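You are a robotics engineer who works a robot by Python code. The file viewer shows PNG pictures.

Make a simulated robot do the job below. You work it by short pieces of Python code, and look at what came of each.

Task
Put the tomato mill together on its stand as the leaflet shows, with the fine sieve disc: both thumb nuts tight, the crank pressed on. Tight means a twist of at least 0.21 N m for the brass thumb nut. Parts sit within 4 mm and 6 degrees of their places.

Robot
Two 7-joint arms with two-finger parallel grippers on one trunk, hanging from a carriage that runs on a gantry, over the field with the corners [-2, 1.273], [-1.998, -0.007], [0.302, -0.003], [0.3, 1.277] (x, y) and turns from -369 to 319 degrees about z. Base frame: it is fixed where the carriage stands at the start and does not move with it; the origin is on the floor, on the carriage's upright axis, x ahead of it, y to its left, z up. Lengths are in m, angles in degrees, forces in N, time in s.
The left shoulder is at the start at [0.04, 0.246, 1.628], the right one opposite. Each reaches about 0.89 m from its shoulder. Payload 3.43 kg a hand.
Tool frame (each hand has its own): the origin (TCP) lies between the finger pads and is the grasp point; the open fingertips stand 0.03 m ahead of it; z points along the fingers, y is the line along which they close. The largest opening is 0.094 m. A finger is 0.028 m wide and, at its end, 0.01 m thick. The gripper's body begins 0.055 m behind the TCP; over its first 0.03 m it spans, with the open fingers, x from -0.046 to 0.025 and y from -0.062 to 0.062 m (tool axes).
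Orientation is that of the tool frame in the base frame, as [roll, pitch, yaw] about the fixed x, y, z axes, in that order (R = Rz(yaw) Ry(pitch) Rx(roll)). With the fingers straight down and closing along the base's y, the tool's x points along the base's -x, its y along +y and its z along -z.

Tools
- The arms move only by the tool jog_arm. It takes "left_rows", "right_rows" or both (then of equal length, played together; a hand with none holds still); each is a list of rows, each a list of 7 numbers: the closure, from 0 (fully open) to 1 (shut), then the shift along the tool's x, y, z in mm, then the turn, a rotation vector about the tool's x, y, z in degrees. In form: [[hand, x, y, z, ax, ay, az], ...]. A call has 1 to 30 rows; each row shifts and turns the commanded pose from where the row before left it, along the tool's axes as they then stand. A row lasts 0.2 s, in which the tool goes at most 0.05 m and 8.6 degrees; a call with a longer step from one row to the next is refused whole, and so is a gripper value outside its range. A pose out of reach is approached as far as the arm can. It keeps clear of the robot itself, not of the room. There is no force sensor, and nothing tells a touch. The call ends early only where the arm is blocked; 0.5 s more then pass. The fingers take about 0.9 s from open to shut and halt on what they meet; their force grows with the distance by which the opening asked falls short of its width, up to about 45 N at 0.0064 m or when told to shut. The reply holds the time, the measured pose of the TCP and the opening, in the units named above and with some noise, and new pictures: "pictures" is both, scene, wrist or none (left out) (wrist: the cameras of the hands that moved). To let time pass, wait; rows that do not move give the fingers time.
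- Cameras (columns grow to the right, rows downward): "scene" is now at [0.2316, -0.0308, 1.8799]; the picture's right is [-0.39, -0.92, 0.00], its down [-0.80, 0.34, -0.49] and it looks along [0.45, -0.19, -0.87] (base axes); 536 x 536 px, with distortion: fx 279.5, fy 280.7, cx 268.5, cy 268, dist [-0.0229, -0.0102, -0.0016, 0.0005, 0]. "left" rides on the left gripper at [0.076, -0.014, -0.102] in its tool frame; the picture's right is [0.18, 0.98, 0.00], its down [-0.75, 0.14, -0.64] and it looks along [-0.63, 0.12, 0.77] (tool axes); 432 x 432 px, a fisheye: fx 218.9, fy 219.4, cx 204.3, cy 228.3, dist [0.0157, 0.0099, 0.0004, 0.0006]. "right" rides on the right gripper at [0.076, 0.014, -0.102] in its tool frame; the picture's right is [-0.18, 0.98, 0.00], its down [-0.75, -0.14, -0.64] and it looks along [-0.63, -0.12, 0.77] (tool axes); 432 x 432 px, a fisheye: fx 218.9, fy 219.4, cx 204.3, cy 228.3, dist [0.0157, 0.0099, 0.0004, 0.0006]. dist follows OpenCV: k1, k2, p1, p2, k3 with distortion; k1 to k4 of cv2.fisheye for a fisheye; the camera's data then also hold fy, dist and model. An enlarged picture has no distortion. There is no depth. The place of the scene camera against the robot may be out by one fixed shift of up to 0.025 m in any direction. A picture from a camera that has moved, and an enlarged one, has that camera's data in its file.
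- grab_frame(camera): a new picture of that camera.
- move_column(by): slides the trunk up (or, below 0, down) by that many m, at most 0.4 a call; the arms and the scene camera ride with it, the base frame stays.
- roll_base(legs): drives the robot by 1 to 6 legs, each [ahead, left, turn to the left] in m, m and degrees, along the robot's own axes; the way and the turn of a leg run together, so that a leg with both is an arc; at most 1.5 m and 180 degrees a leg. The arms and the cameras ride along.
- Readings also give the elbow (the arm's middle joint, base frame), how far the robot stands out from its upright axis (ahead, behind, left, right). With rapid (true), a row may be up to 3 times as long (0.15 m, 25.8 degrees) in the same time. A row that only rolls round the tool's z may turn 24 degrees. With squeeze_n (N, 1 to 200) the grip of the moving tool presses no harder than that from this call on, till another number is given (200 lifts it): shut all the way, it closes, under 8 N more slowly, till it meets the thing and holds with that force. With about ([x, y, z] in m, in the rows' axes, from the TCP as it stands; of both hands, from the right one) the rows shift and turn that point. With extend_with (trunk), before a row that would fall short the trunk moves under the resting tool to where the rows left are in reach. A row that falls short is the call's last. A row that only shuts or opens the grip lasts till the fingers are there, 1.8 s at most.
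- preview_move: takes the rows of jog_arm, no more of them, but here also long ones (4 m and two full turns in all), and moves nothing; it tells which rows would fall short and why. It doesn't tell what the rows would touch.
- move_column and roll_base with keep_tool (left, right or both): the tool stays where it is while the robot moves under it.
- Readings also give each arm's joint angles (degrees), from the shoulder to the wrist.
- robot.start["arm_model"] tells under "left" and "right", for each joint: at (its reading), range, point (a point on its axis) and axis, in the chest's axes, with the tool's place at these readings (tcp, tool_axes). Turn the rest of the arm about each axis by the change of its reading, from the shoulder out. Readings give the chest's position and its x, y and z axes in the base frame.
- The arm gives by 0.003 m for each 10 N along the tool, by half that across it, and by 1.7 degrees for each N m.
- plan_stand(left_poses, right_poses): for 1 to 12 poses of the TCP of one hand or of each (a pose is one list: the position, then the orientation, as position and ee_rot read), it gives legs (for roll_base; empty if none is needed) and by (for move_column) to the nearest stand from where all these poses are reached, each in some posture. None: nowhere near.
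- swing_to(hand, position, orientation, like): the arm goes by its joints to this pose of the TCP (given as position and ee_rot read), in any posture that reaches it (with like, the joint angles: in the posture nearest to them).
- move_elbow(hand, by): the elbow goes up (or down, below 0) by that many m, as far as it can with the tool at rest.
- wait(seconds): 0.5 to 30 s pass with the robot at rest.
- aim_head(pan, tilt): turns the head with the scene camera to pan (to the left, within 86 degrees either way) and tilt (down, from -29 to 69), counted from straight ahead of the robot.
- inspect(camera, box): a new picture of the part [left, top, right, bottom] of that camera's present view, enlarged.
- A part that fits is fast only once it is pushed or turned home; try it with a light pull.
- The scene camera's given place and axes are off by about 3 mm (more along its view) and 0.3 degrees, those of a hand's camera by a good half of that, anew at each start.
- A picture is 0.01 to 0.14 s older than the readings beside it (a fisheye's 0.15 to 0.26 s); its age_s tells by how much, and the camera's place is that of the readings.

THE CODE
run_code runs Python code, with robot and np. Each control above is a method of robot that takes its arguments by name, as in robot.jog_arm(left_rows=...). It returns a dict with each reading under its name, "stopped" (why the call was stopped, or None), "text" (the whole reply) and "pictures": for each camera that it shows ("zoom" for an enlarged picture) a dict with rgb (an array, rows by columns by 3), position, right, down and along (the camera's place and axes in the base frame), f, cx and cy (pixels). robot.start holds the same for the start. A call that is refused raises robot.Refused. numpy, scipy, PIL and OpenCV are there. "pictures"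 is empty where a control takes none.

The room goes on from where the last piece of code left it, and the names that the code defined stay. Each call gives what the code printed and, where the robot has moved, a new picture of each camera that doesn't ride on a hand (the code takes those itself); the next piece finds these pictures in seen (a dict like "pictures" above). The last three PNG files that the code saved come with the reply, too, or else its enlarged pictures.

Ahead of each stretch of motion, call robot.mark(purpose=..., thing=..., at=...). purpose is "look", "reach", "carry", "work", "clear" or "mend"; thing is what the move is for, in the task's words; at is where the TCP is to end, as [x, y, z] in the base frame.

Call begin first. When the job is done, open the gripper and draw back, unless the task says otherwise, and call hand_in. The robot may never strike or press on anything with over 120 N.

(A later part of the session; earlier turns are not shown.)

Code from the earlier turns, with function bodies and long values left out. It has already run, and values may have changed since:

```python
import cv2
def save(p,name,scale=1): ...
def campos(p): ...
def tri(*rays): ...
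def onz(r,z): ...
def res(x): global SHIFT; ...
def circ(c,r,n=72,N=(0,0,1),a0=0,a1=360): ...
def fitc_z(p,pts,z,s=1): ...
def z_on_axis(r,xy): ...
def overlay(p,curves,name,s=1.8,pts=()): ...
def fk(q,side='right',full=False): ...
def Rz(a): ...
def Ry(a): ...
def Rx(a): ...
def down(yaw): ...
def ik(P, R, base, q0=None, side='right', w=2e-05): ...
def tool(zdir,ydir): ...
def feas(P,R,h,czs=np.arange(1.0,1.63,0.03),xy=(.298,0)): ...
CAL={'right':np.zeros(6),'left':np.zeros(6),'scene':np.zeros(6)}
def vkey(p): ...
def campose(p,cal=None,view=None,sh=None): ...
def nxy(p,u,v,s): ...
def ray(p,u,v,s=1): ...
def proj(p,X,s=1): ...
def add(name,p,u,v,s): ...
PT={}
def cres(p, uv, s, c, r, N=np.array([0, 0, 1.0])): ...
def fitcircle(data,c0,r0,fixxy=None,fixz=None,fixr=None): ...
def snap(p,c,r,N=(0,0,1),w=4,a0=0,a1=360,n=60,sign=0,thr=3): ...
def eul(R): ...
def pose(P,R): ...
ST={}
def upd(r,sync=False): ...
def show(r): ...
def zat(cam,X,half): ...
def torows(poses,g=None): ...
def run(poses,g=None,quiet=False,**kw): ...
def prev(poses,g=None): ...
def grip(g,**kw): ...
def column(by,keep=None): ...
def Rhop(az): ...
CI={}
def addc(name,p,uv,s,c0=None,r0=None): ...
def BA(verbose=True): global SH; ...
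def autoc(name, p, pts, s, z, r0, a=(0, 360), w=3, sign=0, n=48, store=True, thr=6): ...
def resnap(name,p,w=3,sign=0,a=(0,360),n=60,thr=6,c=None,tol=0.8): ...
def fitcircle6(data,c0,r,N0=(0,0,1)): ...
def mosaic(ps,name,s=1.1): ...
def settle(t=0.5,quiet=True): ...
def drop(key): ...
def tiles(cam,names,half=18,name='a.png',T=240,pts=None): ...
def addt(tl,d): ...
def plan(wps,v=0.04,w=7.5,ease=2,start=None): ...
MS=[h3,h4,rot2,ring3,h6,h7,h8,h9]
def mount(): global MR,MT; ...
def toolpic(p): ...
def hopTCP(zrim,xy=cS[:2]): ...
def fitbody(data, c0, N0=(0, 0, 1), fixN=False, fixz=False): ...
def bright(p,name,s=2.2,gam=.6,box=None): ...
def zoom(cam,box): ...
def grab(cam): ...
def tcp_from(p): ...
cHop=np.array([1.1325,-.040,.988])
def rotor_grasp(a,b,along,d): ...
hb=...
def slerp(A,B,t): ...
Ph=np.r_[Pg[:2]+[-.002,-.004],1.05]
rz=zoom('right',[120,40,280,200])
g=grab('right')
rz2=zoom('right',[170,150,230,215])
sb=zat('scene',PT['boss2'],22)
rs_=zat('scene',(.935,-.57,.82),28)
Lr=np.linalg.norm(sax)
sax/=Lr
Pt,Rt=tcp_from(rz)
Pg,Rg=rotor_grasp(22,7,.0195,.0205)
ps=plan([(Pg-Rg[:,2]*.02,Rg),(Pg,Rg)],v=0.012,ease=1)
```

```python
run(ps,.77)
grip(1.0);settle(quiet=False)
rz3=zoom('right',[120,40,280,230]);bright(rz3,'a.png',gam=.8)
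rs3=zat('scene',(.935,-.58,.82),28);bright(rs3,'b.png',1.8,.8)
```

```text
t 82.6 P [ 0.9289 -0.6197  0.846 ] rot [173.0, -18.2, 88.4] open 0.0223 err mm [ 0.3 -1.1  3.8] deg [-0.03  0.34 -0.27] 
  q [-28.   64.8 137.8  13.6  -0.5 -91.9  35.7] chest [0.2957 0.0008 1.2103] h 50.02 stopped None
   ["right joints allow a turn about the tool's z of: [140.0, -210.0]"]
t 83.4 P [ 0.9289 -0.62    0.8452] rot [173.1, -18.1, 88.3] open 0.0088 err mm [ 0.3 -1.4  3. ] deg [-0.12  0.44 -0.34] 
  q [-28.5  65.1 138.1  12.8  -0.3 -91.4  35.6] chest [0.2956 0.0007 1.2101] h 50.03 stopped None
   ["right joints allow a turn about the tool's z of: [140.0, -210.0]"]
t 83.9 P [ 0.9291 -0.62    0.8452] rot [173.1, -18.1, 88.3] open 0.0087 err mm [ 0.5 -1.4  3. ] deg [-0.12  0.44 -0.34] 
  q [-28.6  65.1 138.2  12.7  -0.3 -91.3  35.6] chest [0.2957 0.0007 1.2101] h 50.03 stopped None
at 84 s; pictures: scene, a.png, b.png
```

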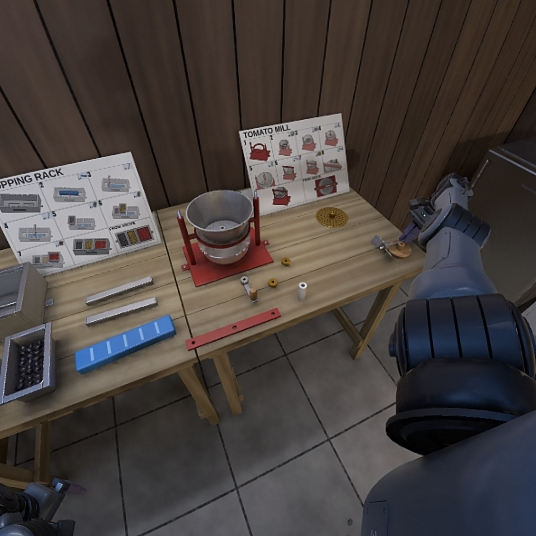

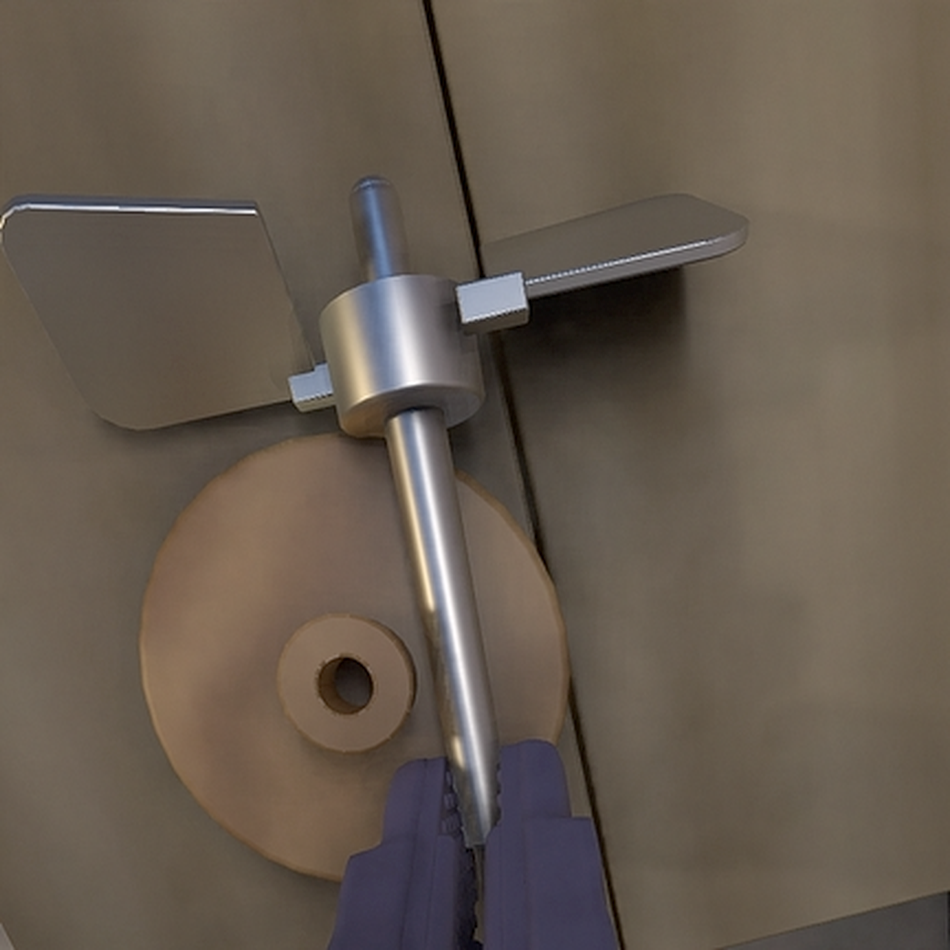

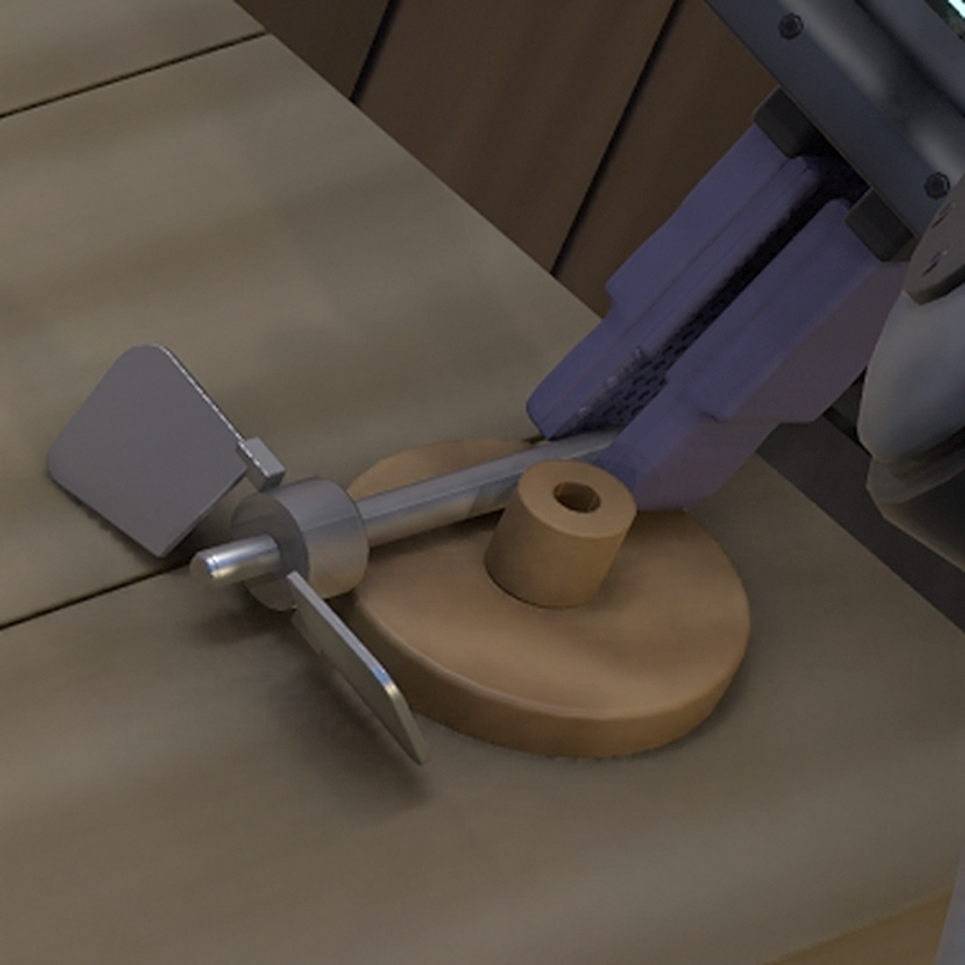

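```python
robot.mark(purpose='carry',thing='rotor',at=[1.113,-0.04,1.008])
run(plan([(ST['CP']+[0,0,.033],None)],v=0.008,ease=2));settle(quiet=False)
rz4=zoom('right',[120,40,280,230]);mosaic([rz3,rz4],'a.png')
rs4=zat('scene',(.935,-.57,.85),28);bright(rs4,'b.png',1.8,.8)
bright(rz4,'c.png',gam=.8)
```

```text
t 85.8 P [ 0.9288 -0.6198  0.8741] rot [172.7, -18.5, 88.5] open 0.0085 err mm [ 0.2 -1.2 -1.1] deg [ 0.27  0.05 -0.27] 
  q [ -19.9   61.8  131.5   27.    -3.9 -100.7   39.3] chest [0.2954 0.0014 1.2096] h 50.03 stopped None
   ["right joints allow a turn about the tool's z of: [160.0, -230.0]"]
t 86.3 P [ 0.9288 -0.6199  0.8741] rot [172.7, -18.5, 88.5] open 0.0085 err mm [ 0.2 -1.3 -1.1] deg [ 0.27  0.05 -0.27] 
  q [ -20.    61.8  131.5   27.    -3.9 -100.7   39.2] chest [0.2954 0.0013 1.2096] h 50.03 stopped None
at 86 s; pictures: scene, a.png, b.png, c.png
```

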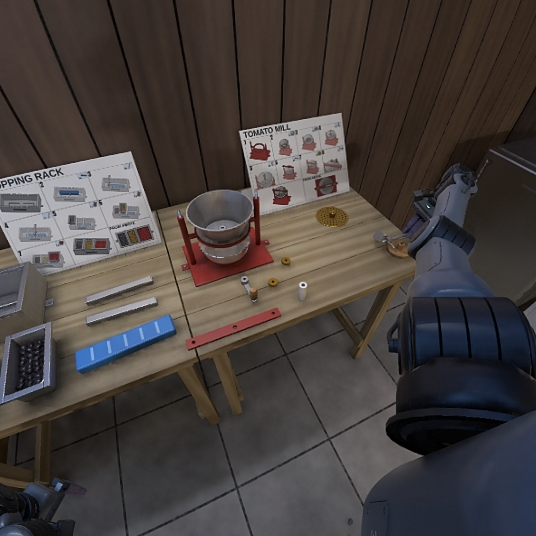

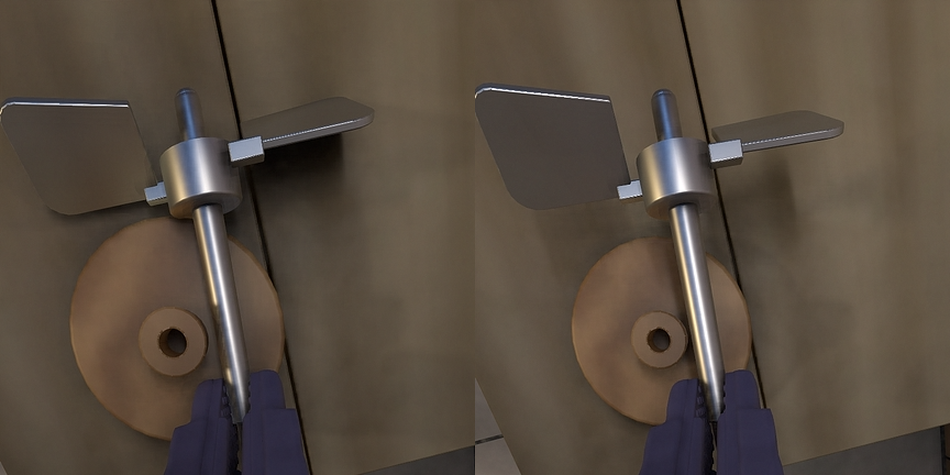

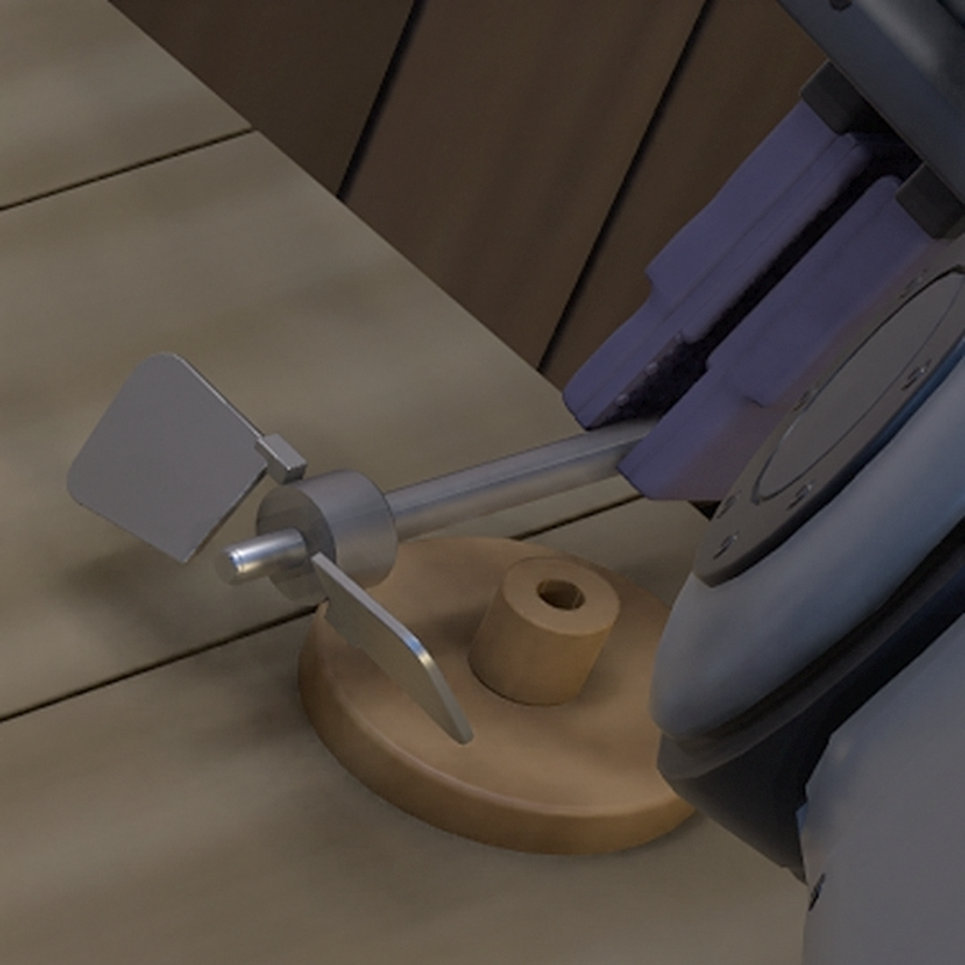

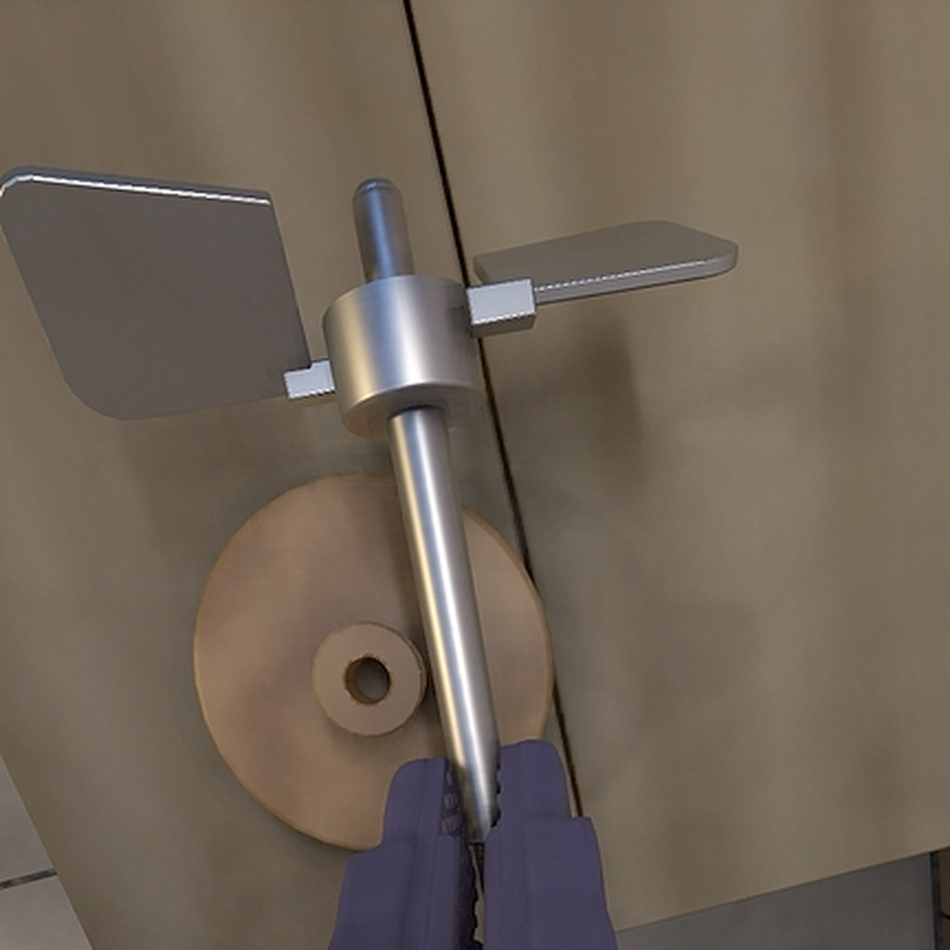

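```python
settle(1.0,quiet=False)
rz5=zoom('right',[120,40,280,230])
a=rz4['rgb'].astype(np.float32).mean(2);b=rz5['rgb'].astype(np.float32).mean(2)
for nm,(x0,y0,x1,y1) in {'pin':(150,70,200,130),'vaneL':(0,60,130,200),'vaneR':(220,90,350,150),'grip':(190,300,240,390)}.items():
    print(nm,cv2.phaseCorrelate(a[y0:y1,x0:x1].copy(),b[y0:y1,x0:x1].copy()))
rz6=zoom('right',[175,160,220,205]);bright(rz6,'a.png',gam=.6)
```

```text
t 87.3 P [ 0.9289 -0.6199  0.8741] rot [172.7, -18.5, 88.5] open 0.0085 err mm [ 0.3 -1.3 -1.1] deg [ 0.27  0.05 -0.27] 
  q [ -20.    61.8  131.5   27.    -3.9 -100.7   39.2] chest [0.2954 0.0013 1.2096] h 50.03 stopped None
pin ((0.22365210556438697, 0.02963794746602133), 0.9479278119405111)
vaneL ((0.6672475067243511, -0.052303327835304), 0.9615379755389053)
vaneR ((0.5261806174536758, -0.017057016322588936), 1.0118764467592594)
grip ((0.09277912439621616, -0.03071068148805267), 0.9615318007998996)
at 87 s; pictures: scene, a.png
```

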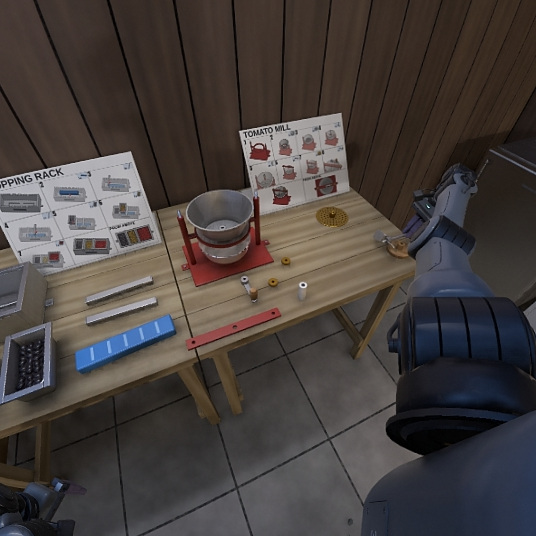

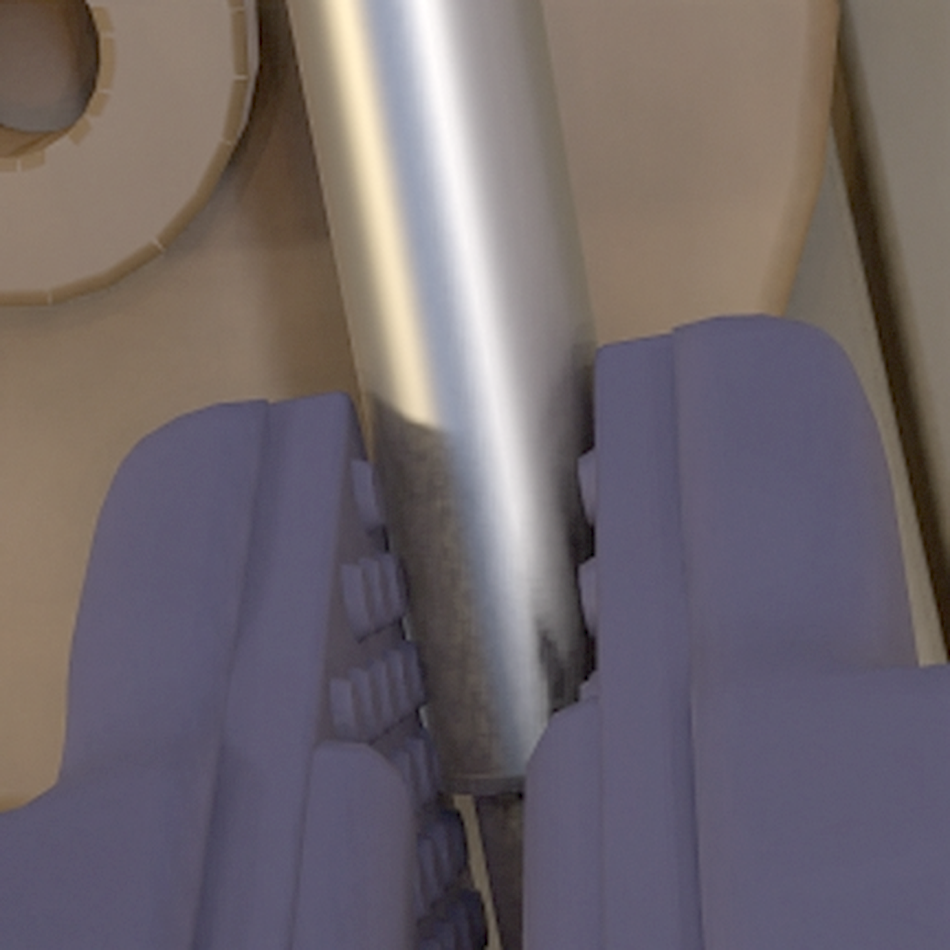

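```python
a=zat('scene',PT['crankH'],10);b=zoom('scene',[305,168,350,205]);c=zoom('scene',[305,148,350,180]);bright(a,'a.png',1.6,.8);bright(b,'b.png',1.8,.6);bright(c,'c.png',1.8,.6)
```

```text
at 87 s; pictures: a.png, b.png, c.png
```

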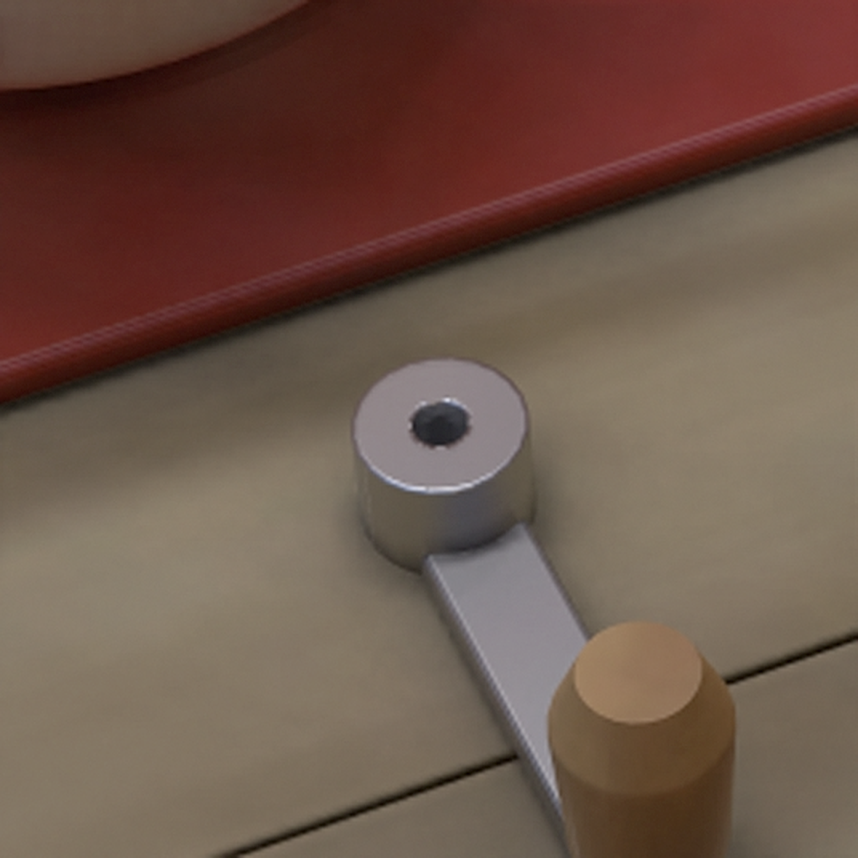

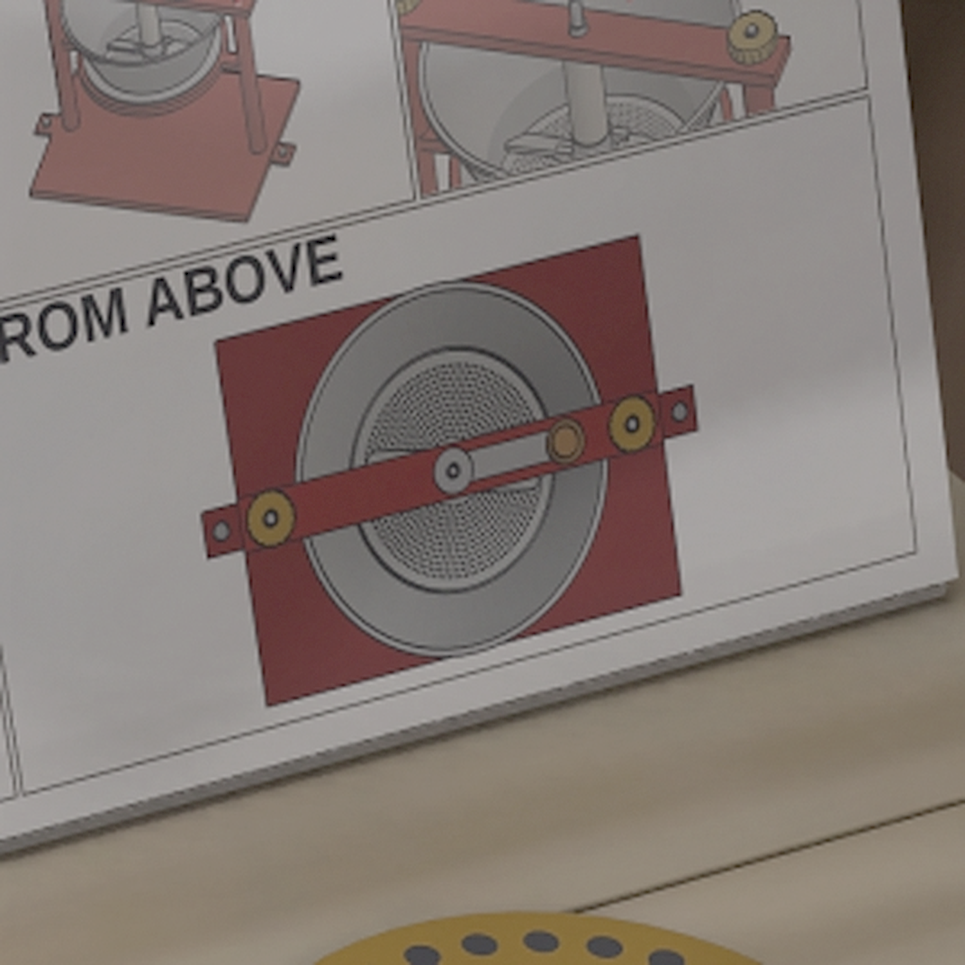

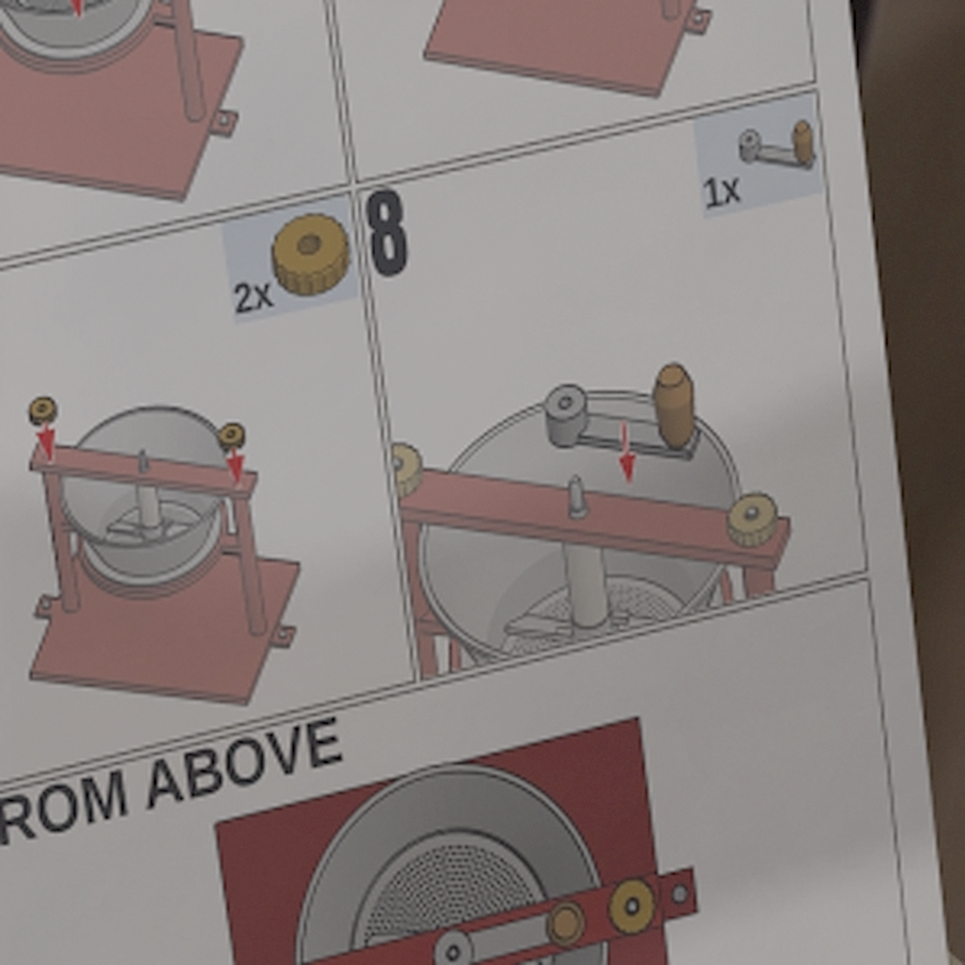

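```python
def best_tcp(p):
    Pt,Rt=tcp_from(p);return (Pt+p['P'])/2,slerp(Rt,p['R'],.4)
def tray(p,u,v,s,PR=None):
    if p['cam']=='right': return ray(toolpic(p),u,v,s)
    o,d=ray(p,u,v,s);P,R=PR;return R.T@(o-P),R.T@d
PR4=best_tcp(rz4);PR3=best_tcp(rz3)
pin_t,e=tri(tray(rz4,376,186,2.2),tray(rs4,229,564,1.8,PR4));print(pin_t,e,PR3[1].T@(PT['pin']-PR3[0]))
step_t,e=tri(tray(rz6,490,785,2.2),tray(rz6,490,785,2.2)[0:1]+(np.array([0,0,1.]),)) if False else (PR3[1].T@(PT['rstep']-PR3[0]),0);print(step_t)
for nm,a,b in [('blockR',(501,297),(272,450)),]:
    print(nm,tri(tray(rz4,*a,2.2),tray(rs4,*b,1.8,PR4)))
print('vaneR corner',tri(tray(rz4,733,256,2.2),tray(rs4,170,353,1.8,PR4)),'vaneL lower inner',tri(tray(rz4,270,195,2.2),tray(rs4,316,556,1.8,PR4)),'vaneR lower inner',tri(tray(rz4,476,258,2.2),tray(rs4,186,562,1.8,PR4)))
ax_t=step_t-pin_t;ax_t/=np.linalg.norm(ax_t);print(ax_t,np.degrees(np.arcsin(-ax_t[2])))
def rotor_R(az):
    up=ax_t;f=np.array([0,0,1.])-up*up[2];f/=np.linalg.norm(f);B=np.c_[f,np.cross(up,f),up];return Rz(az)@B.T
Ri=rotor_R(0);Pi=PT['boss2']-Ri@pin_t;print(Pi,Ri[:,2],'cam',Pi+Ri@MT)
for cz in (1.21,1.38):
  for dzz in (-.016,.03,.1): print(cz,dzz,ik(Pi+[0,0,dzz],Ri,(.296,.001,50,cz),[20,20,30,90,0,-40,0]))
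```

```text
[0.0907 0.0006 0.0604] [0.0002, 0.0002] [ 0.0894 -0.0005  0.0588]
[-0.0039  0.0001  0.0217]
blockR (array([0.0753, 0.0175, 0.0475]), [0.0009, 0.0009])
vaneR corner (array([0.073 , 0.0516, 0.0534]), [0.0003, 0.0003]) vaneL lower inner (array([ 0.0912, -0.0123,  0.0449]), [0.0001, 0.0001]) vaneR lower inner (array([0.0804, 0.0136, 0.0737]), [0.0001, 0.0001])
[-0.9254 -0.0043 -0.379 ] 22.26898090496813
[ 1.1098 -0.0395  1.0262] [ 0.9254  0.     -0.379 ] cam [ 0.9865 -0.0253  0.9952]
1.21 -0.016 (array([  7.7836,  18.6878,  26.6266, 109.6752,  26.7844, -59.5292,  -3.6829]), np.float64(1.3197064182218382e-05))
1.21 0.03 (array([  7.9317,  26.9391,  23.7937, 112.0062,  26.7556, -67.538 ,   2.1818]), np.float64(1.7084956573735083e-05))
1.21 0.1 (array([ 11.8608,  35.4248,  23.948 , 114.0076,  17.3449, -77.9981,  12.4974]), np.float64(1.5813481853766824e-05))
1.38 -0.016 (array([  4.4783,   6.23  ,  33.0378,  93.1229,  16.9657, -32.9067,  -0.6468]), np.float64(4.048535396671247e-06))
1.38 0.03 (array([  5.0733,   7.6587,  32.2362,  98.9704,  18.8367, -39.9247,  -2.4134]), np.float64(4.938274750999163e-06))
1.38 0.1 (array([  6.7404,  12.0917,  29.8775, 105.8956,  23.0445, -50.7121,  -4.5681]), np.float64(8.446287159434498e-06))
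at 87 s; pictures: none, as the robot has not moved
```

```python
column(0.175)
R0_=ST['CR'].copy()
def clear_pts(ps,pts):
    return np.array([[p+R@q for q in pts] for p,R in ps])
rpts=[pin_t,pin_t+[0,.058,0],pin_t-[0,.058,0],pin_t+[.008,-.05,-.017],pin_t+[-.008,.05,.017],MT+[.02,0,0]]
W1=Pi+[-.10,-.0,.105]
ps=plan([([.90,-.45,1.07],slerp(R0_,Ri,.4)),([.92,-.15,1.13],slerp(R0_,Ri,.9)),(W1,Ri)],v=0.035,w=7,ease=3);prev(ps)
C=clear_pts(ps,rpts);print('min z',C[:,:,2].min(0));print('min dist to right post',np.linalg.norm(C[:,:,:2]-PT['studR'][:2],axis=2).min(0))
print(np.round(C[-8:,0],3))
```

```text
t 90.1 P [ 0.9291 -0.6195  1.0468] rot [172.7, -18.5, 88.5] open 0.0085 err mm [0. 0. 0.] deg [0. 0. 0.] 
  q [ -19.4   62.   130.    27.2    1.1 -100.9   35. ] chest [0.2956 0.0009 1.3817] h 50.03 stopped None
22 rows: right hand would fall short: row 8, 9, 10, 11, 12 (row 8: the arm would meet the robot's body; short by 0.01 m and 2.0 degrees; another posture of the arm reaches the last pose; with extend_with the robot looks for a place from which the rows are in reach)
min z [0.997  1.0191 0.9747 0.9884 1.0043 1.0817]
min dist to right post [0.1512 0.1855 0.1149 0.1352 0.1652 0.2834]
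[[ 0.926 -0.184  1.01 ]
 [ 0.94  -0.157  1.014]
 [ 0.956 -0.13   1.017]
 [ 0.975 -0.103  1.02 ]
 [ 0.996 -0.077  1.022]
 [ 1.013 -0.058  1.023]
 [ 1.025 -0.046  1.024]
 [ 1.031 -0.039  1.024]]
at 90 s; pictures: scene
```

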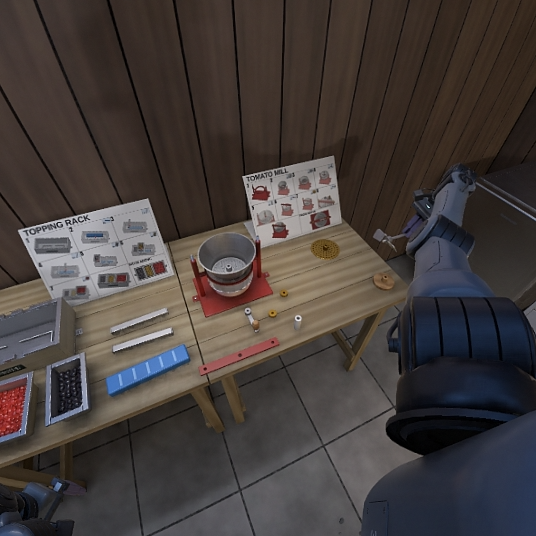

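```python
Rm=rotor_R(28);Wm=np.array([1.0,-.27,1.10])
for mid,t in (([.95,-.52,1.04],.55),([.96,-.53,1.03],.7)):
    ps=plan([(mid,slerp(R0_,Rm,t)),(Wm,Rm)],v=0.035,w=7,ease=3);prev(ps)
    C=clear_pts(ps,rpts);print('min z',C[:,:,2].min(0));print('min dist to right post',np.linalg.norm(C[:,:,:2]-PT['studR'][:2],axis=2).min(0))
s0=grab('scene')
print(proj(s0,Wm+Rm@pin_t),proj(s0,[Wm+Rm@np.array(q) for q in ([0,0,0],[0,.062,-.06],[0,.062,-.12],[0,.05,-.19],MT)]))
```

```text
23 rows: every row is in reach
min z [0.9681 0.9879 0.9424 0.9532 0.9823 1.0502]
min dist to right post [0.1564 0.1517 0.1807 0.1927 0.1323 0.3044]
23 rows: every row is in reach
min z [0.9578 0.978  0.9329 0.9432 0.9719 1.0448]
min dist to right post [0.1564 0.1517 0.1807 0.1927 0.1323 0.3044]
[[301.5451 253.7454]] [[310.8139 231.2336]
 [316.8014 245.2829]
 [336.6187 248.1451]
 [364.8891 249.1065]
 [343.897  260.236 ]]
at 90 s; pictures: scene
```

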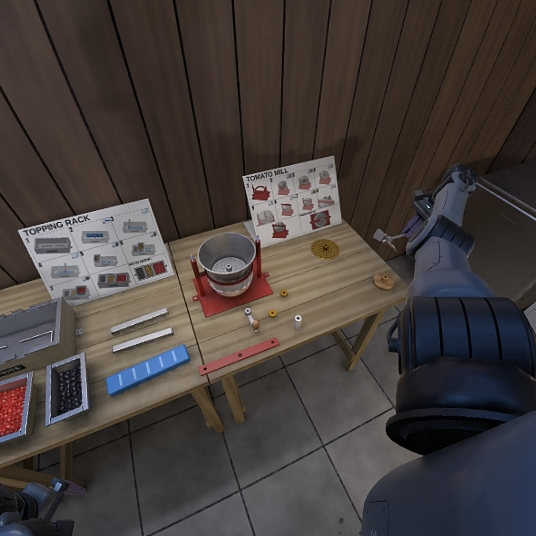

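```python
ps=plan([([.95,-.52,1.04],slerp(R0_,Rm,.55)),(Wm,Rm)],v=0.035,w=7,ease=3)
run(ps);settle(quiet=False)
rz7=zoom('right',[120,40,280,230]);MS.append(rz7);PR7=best_tcp(rz7)
rs7=zat('scene',PR7[0]+PR7[1]@(pin_t+ax_t*.04),34)
overlay(rs7,[PR7[0]+(pin_t+np.outer(np.linspace(0,.116,30),ax_t))@PR7[1].T],'a.png',1.8);bright(rz7,'b.png',gam=.8)
rp7=zoom('right',[160,55,210,105]);bright(rp7,'c.png',gam=.8)
```

```text
t 96.0 P [ 0.9978 -0.269   1.1023] rot [-179.4, 67.9, -151.2] open 0.0085 err mm [-2.2  1.   2.3] deg [ 0.1  -0.14  0.14] 
  q [  51.3   15.6  103.4  107.9   43.6 -111.8 -131.8] chest [0.2957 0.001  1.3819] h 50.03 stopped None
   ["right joints allow a turn about the tool's z of: [70.0, -90.0]"]
t 96.5 P [ 0.9989 -0.268   1.1016] rot [-179.6, 67.8, -151.3] open 0.0085 err mm [-1.1  2.   1.6] deg [ 0.12 -0.02  0.23] 
  q [  51.3   15.6  103.5  107.8   43.6 -111.8 -131.7] chest [0.2957 0.0009 1.3819] h 50.03 stopped None
at 96 s; pictures: scene, a.png, b.png, c.png
```

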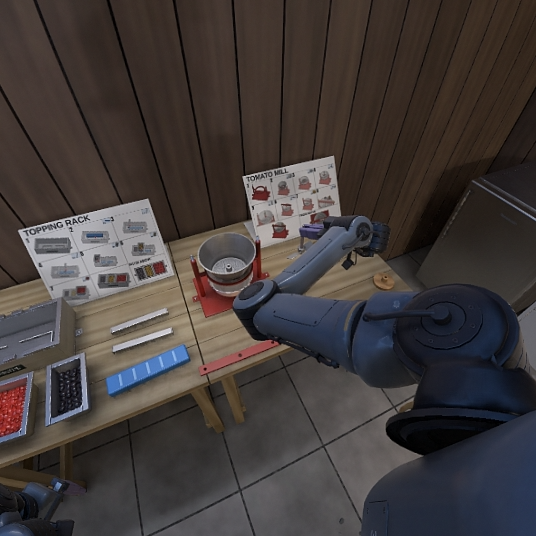

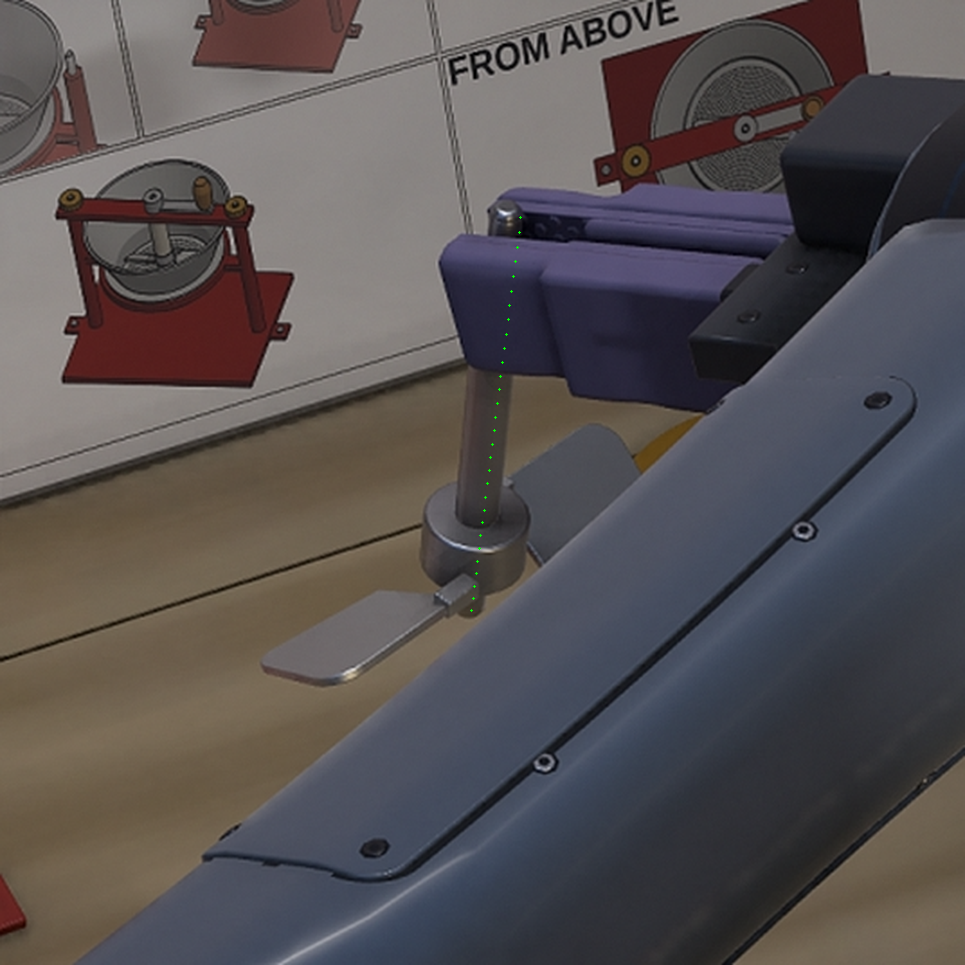

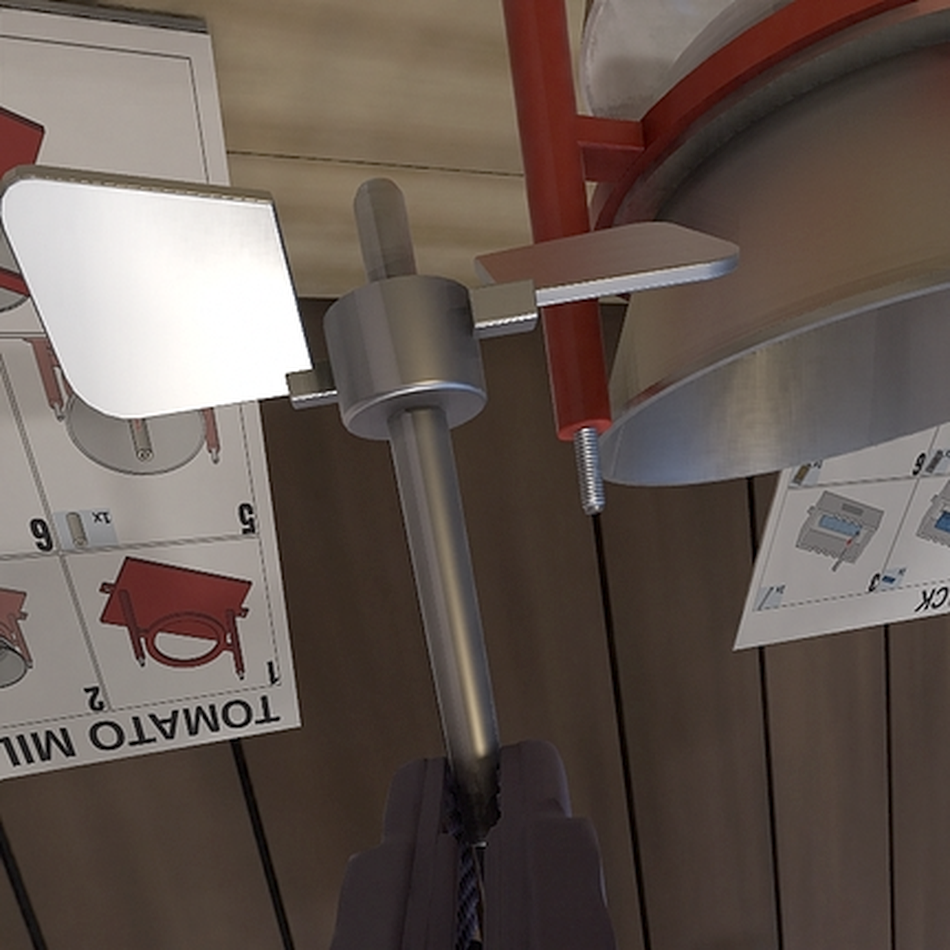

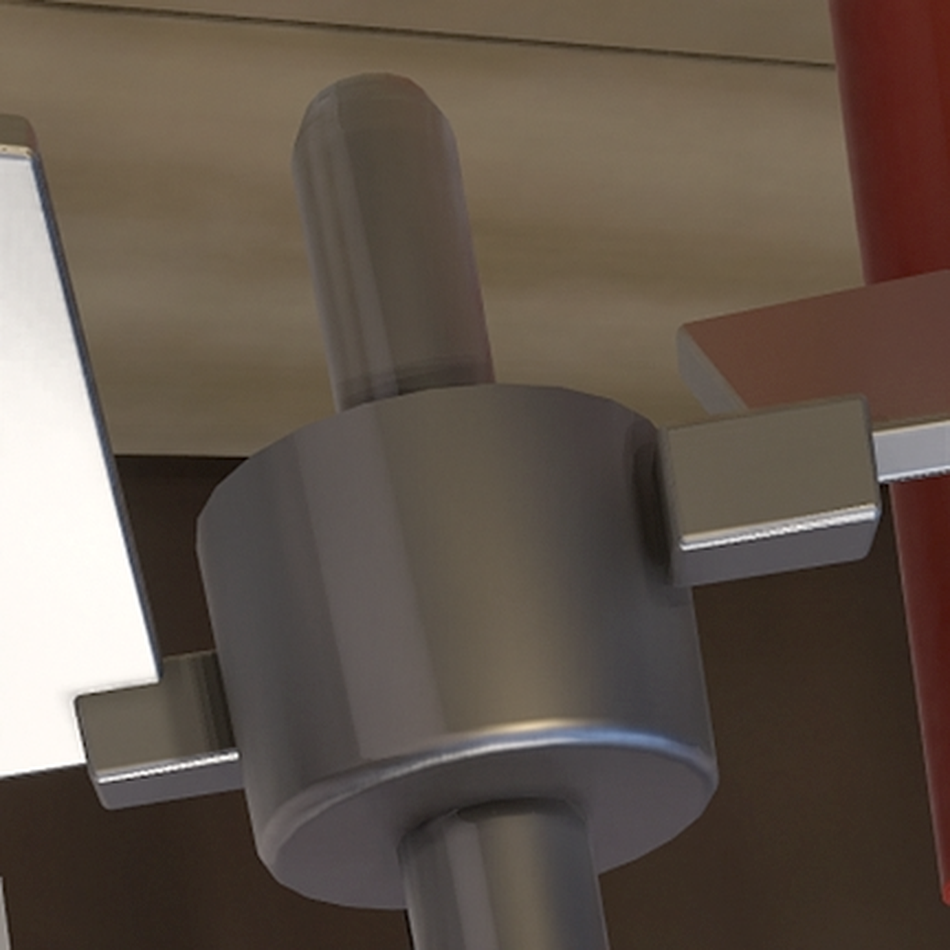

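```python
print(ST['r']['right_elbow'])
add('studR',rz7,595,510,2.2)
top_t,e=tri(tray(rs7,506,209,1.8,PR7),(pin_t,ax_t));print('top via axis',top_t,e)
pr=[tray(rp7,372,100,2.2),tray(rs4,229,564,1.8,PR4),tray(rs7,469,609,1.8,PR7)]
print(tri(*pr),tri(pr[0],pr[1]),tri(pr[0],pr[2]))
# hub's top circle in both cameras
def toolscene(p,PR):
    o,A=campose(p);q=dict(p);q['cam']='ideal';q['position']=PR[1].T@(o-PR[0]);q['right'],q['down'],q['along']=(PR[1].T@A).T.copy();return q
CAL['ideal']=np.zeros(6)
hubW=[(272,868),(300,815),(400,762),(520,733),(640,735),(716,778),(680,840),(330,898)]
hubS=[(422,518),(440,492),(520,492),(529,520),(510,542),(475,549),(440,541)]
print('hub top',fitcircle6([(toolpic(rp7),hubW,2.2),(toolscene(rs7,PR7),hubS,1.8)],pin_t+ax_t*.032,.012,ax_t))
W1=Pi+[-.04,0,.10]
ps=plan([([.99,-.12,1.13],rotor_R(10)),(W1,Ri),(Pi+[0,0,.095],Ri),(Pi+[0,0,.038],Ri),(Pi+[0,0,-.016],Ri)],v=0.03,w=7,ease=2);prev(ps)
```

```text
[0.7583, -0.0168, 1.179]
top via axis [-0.0188  0.0008  0.0171] [0.0016, 0.0016]
(array([0.0904, 0.0008, 0.0607]), [0.0005, 0.0003, 0.0002]) (array([0.0906, 0.0008, 0.0605]), [0.0003, 0.0003]) (array([0.0905, 0.0008, 0.0609]), [0.0003, 0.0003])
hub top (array([0.0628, 0.0008, 0.051 ]), array([-0.9338, -0.0175, -0.3575]), 1.4735105991077162)
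16 rows: every row is in reach
at 96 s; pictures: scene
```

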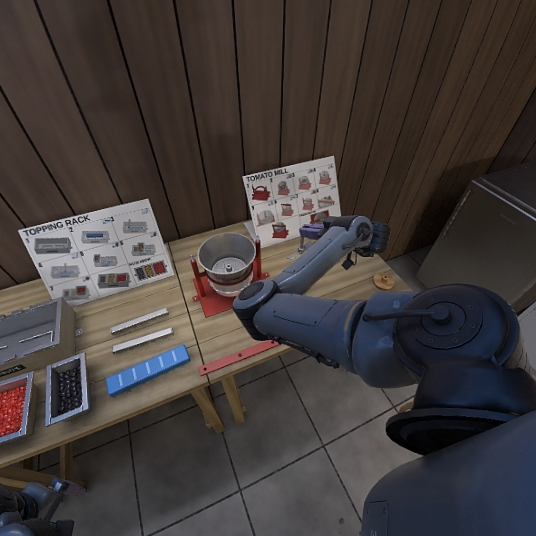

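```python
o,d=tray(rs7,506,209,1.8,PR7);top_t=o+d*(.0003-o[1])/d[1];print(top_t)
pin_t=np.array([.0905,.0008,.0607]);ax_t=np.array([-.9335,-.004,-.3585]);ax_t/=np.linalg.norm(ax_t)
ST['CP']=(PR7[0]*2+ST['CP'])/3
Ri=rotor_R(0);Pi=PT['boss2']-Ri@pin_t
ps=plan([([.99,-.12,1.13],rotor_R(10)),(Pi+[-.03,0,.10],Ri),(Pi+[0,0,.095],Ri),(Pi+[0,0,.038],Ri)],v=0.028,w=6,ease=2);prev(ps)
C=clear_pts(ps,rpts);print(np.round(C[:,0],3));print('min dist to right post',np.linalg.norm(C[:,:,:2]-PT['studR'][:2],axis=2).min(0))
rr=np.linalg.norm(C[:,:,:2]-cHop[:2],axis=2);print('lowest over rim',[round(float(C[:,k,2][(rr[:,k]>.08)&(rr[:,k]<.11)].min()),3) if ((rr[:,k]>.08)&(rr[:,k]<.11)).any() else None for k in range(6)])
```

```text
[-0.0185  0.0003  0.0196]
14 rows: every row is in reach
[[ 1.018 -0.25   0.996]
 [ 1.018 -0.232  0.999]
 [ 1.018 -0.206  1.004]
 [ 1.02  -0.179  1.009]
 [ 1.024 -0.153  1.014]
 [ 1.029 -0.127  1.018]
 [ 1.039 -0.102  1.021]
 [ 1.055 -0.08   1.022]
 [ 1.076 -0.062  1.02 ]
 [ 1.098 -0.046  1.019]
 [ 1.123 -0.04   1.012]
 [ 1.13  -0.04   0.985]
 [ 1.131 -0.04   0.967]
 [ 1.131 -0.04   0.957]]
min dist to right post [0.1059 0.1332 0.0545 0.0656 0.113  0.2001]
lowest over rim [1.022, 1.02, 1.021, 1.019, 1.019, None]
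at 96 s; pictures: scene
```

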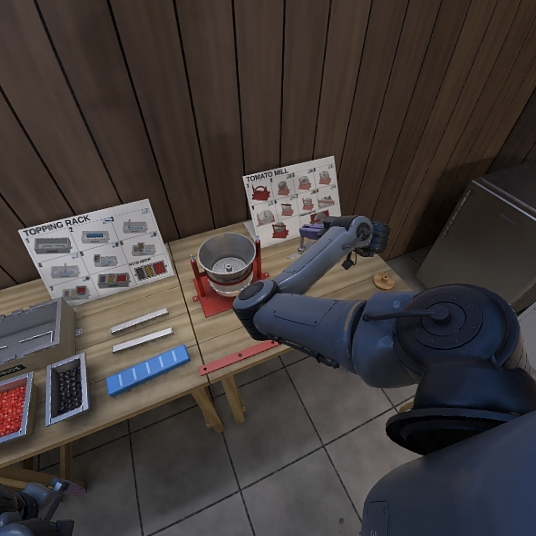

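```python
run(ps);settle(quiet=False)
g=grab('right');save(g,'b.png',2.2);MS.append(g);PR8=best_tcp(g)
pw=PR8[0]+PR8[1]@pin_t;print('pin',pw,'boss',PT['boss2'],'axis',PR8[1]@ax_t)
r8=zoom('right',[140,0,230,100]);overlay(r8,[circ(PT['boss2'],.0108),circ(PT['boss2'],.0044),circ(CI['rim2'][:3],.0921,n=200)],'a.png',2.2,[pw])
s8=zat('scene',PT['boss2']+[0,0,.04],40);save(s8,'c.png',1.5)
```

```text
t 100.0 P [ 1.1043 -0.0404  1.0647] rot [-179.8, 68.9, -179.4] open 0.0085 err mm [-2.8 -0.6  1.1] deg [0.16 0.09 0.33] 
  q [  92.1   -3.3  137.4   99.8  -23.1  -42.2 -102.8] chest [0.2945 0.002  1.3842] h 50.03 stopped None
   ["right joints allow a turn about the tool's z of: [280.0, -270.0]"]
t 100.5 P [ 1.1042 -0.0405  1.0648] rot [-179.7, 68.9, -179.3] open 0.0085 err mm [-2.9 -0.7  1.2] deg [0.12 0.09 0.33] 
  q [  92.1   -3.3  137.4   99.9  -23.1  -42.3 -102.9] chest [0.2946 0.0019 1.3841] h 50.03 stopped None
pin [ 1.1294 -0.0394  0.9583] boss [ 1.1313 -0.0394  0.9194] axis [ 0.0009 -0.0016  1.    ]
at 101 s; pictures: scene, b.png, a.png, c.png
```

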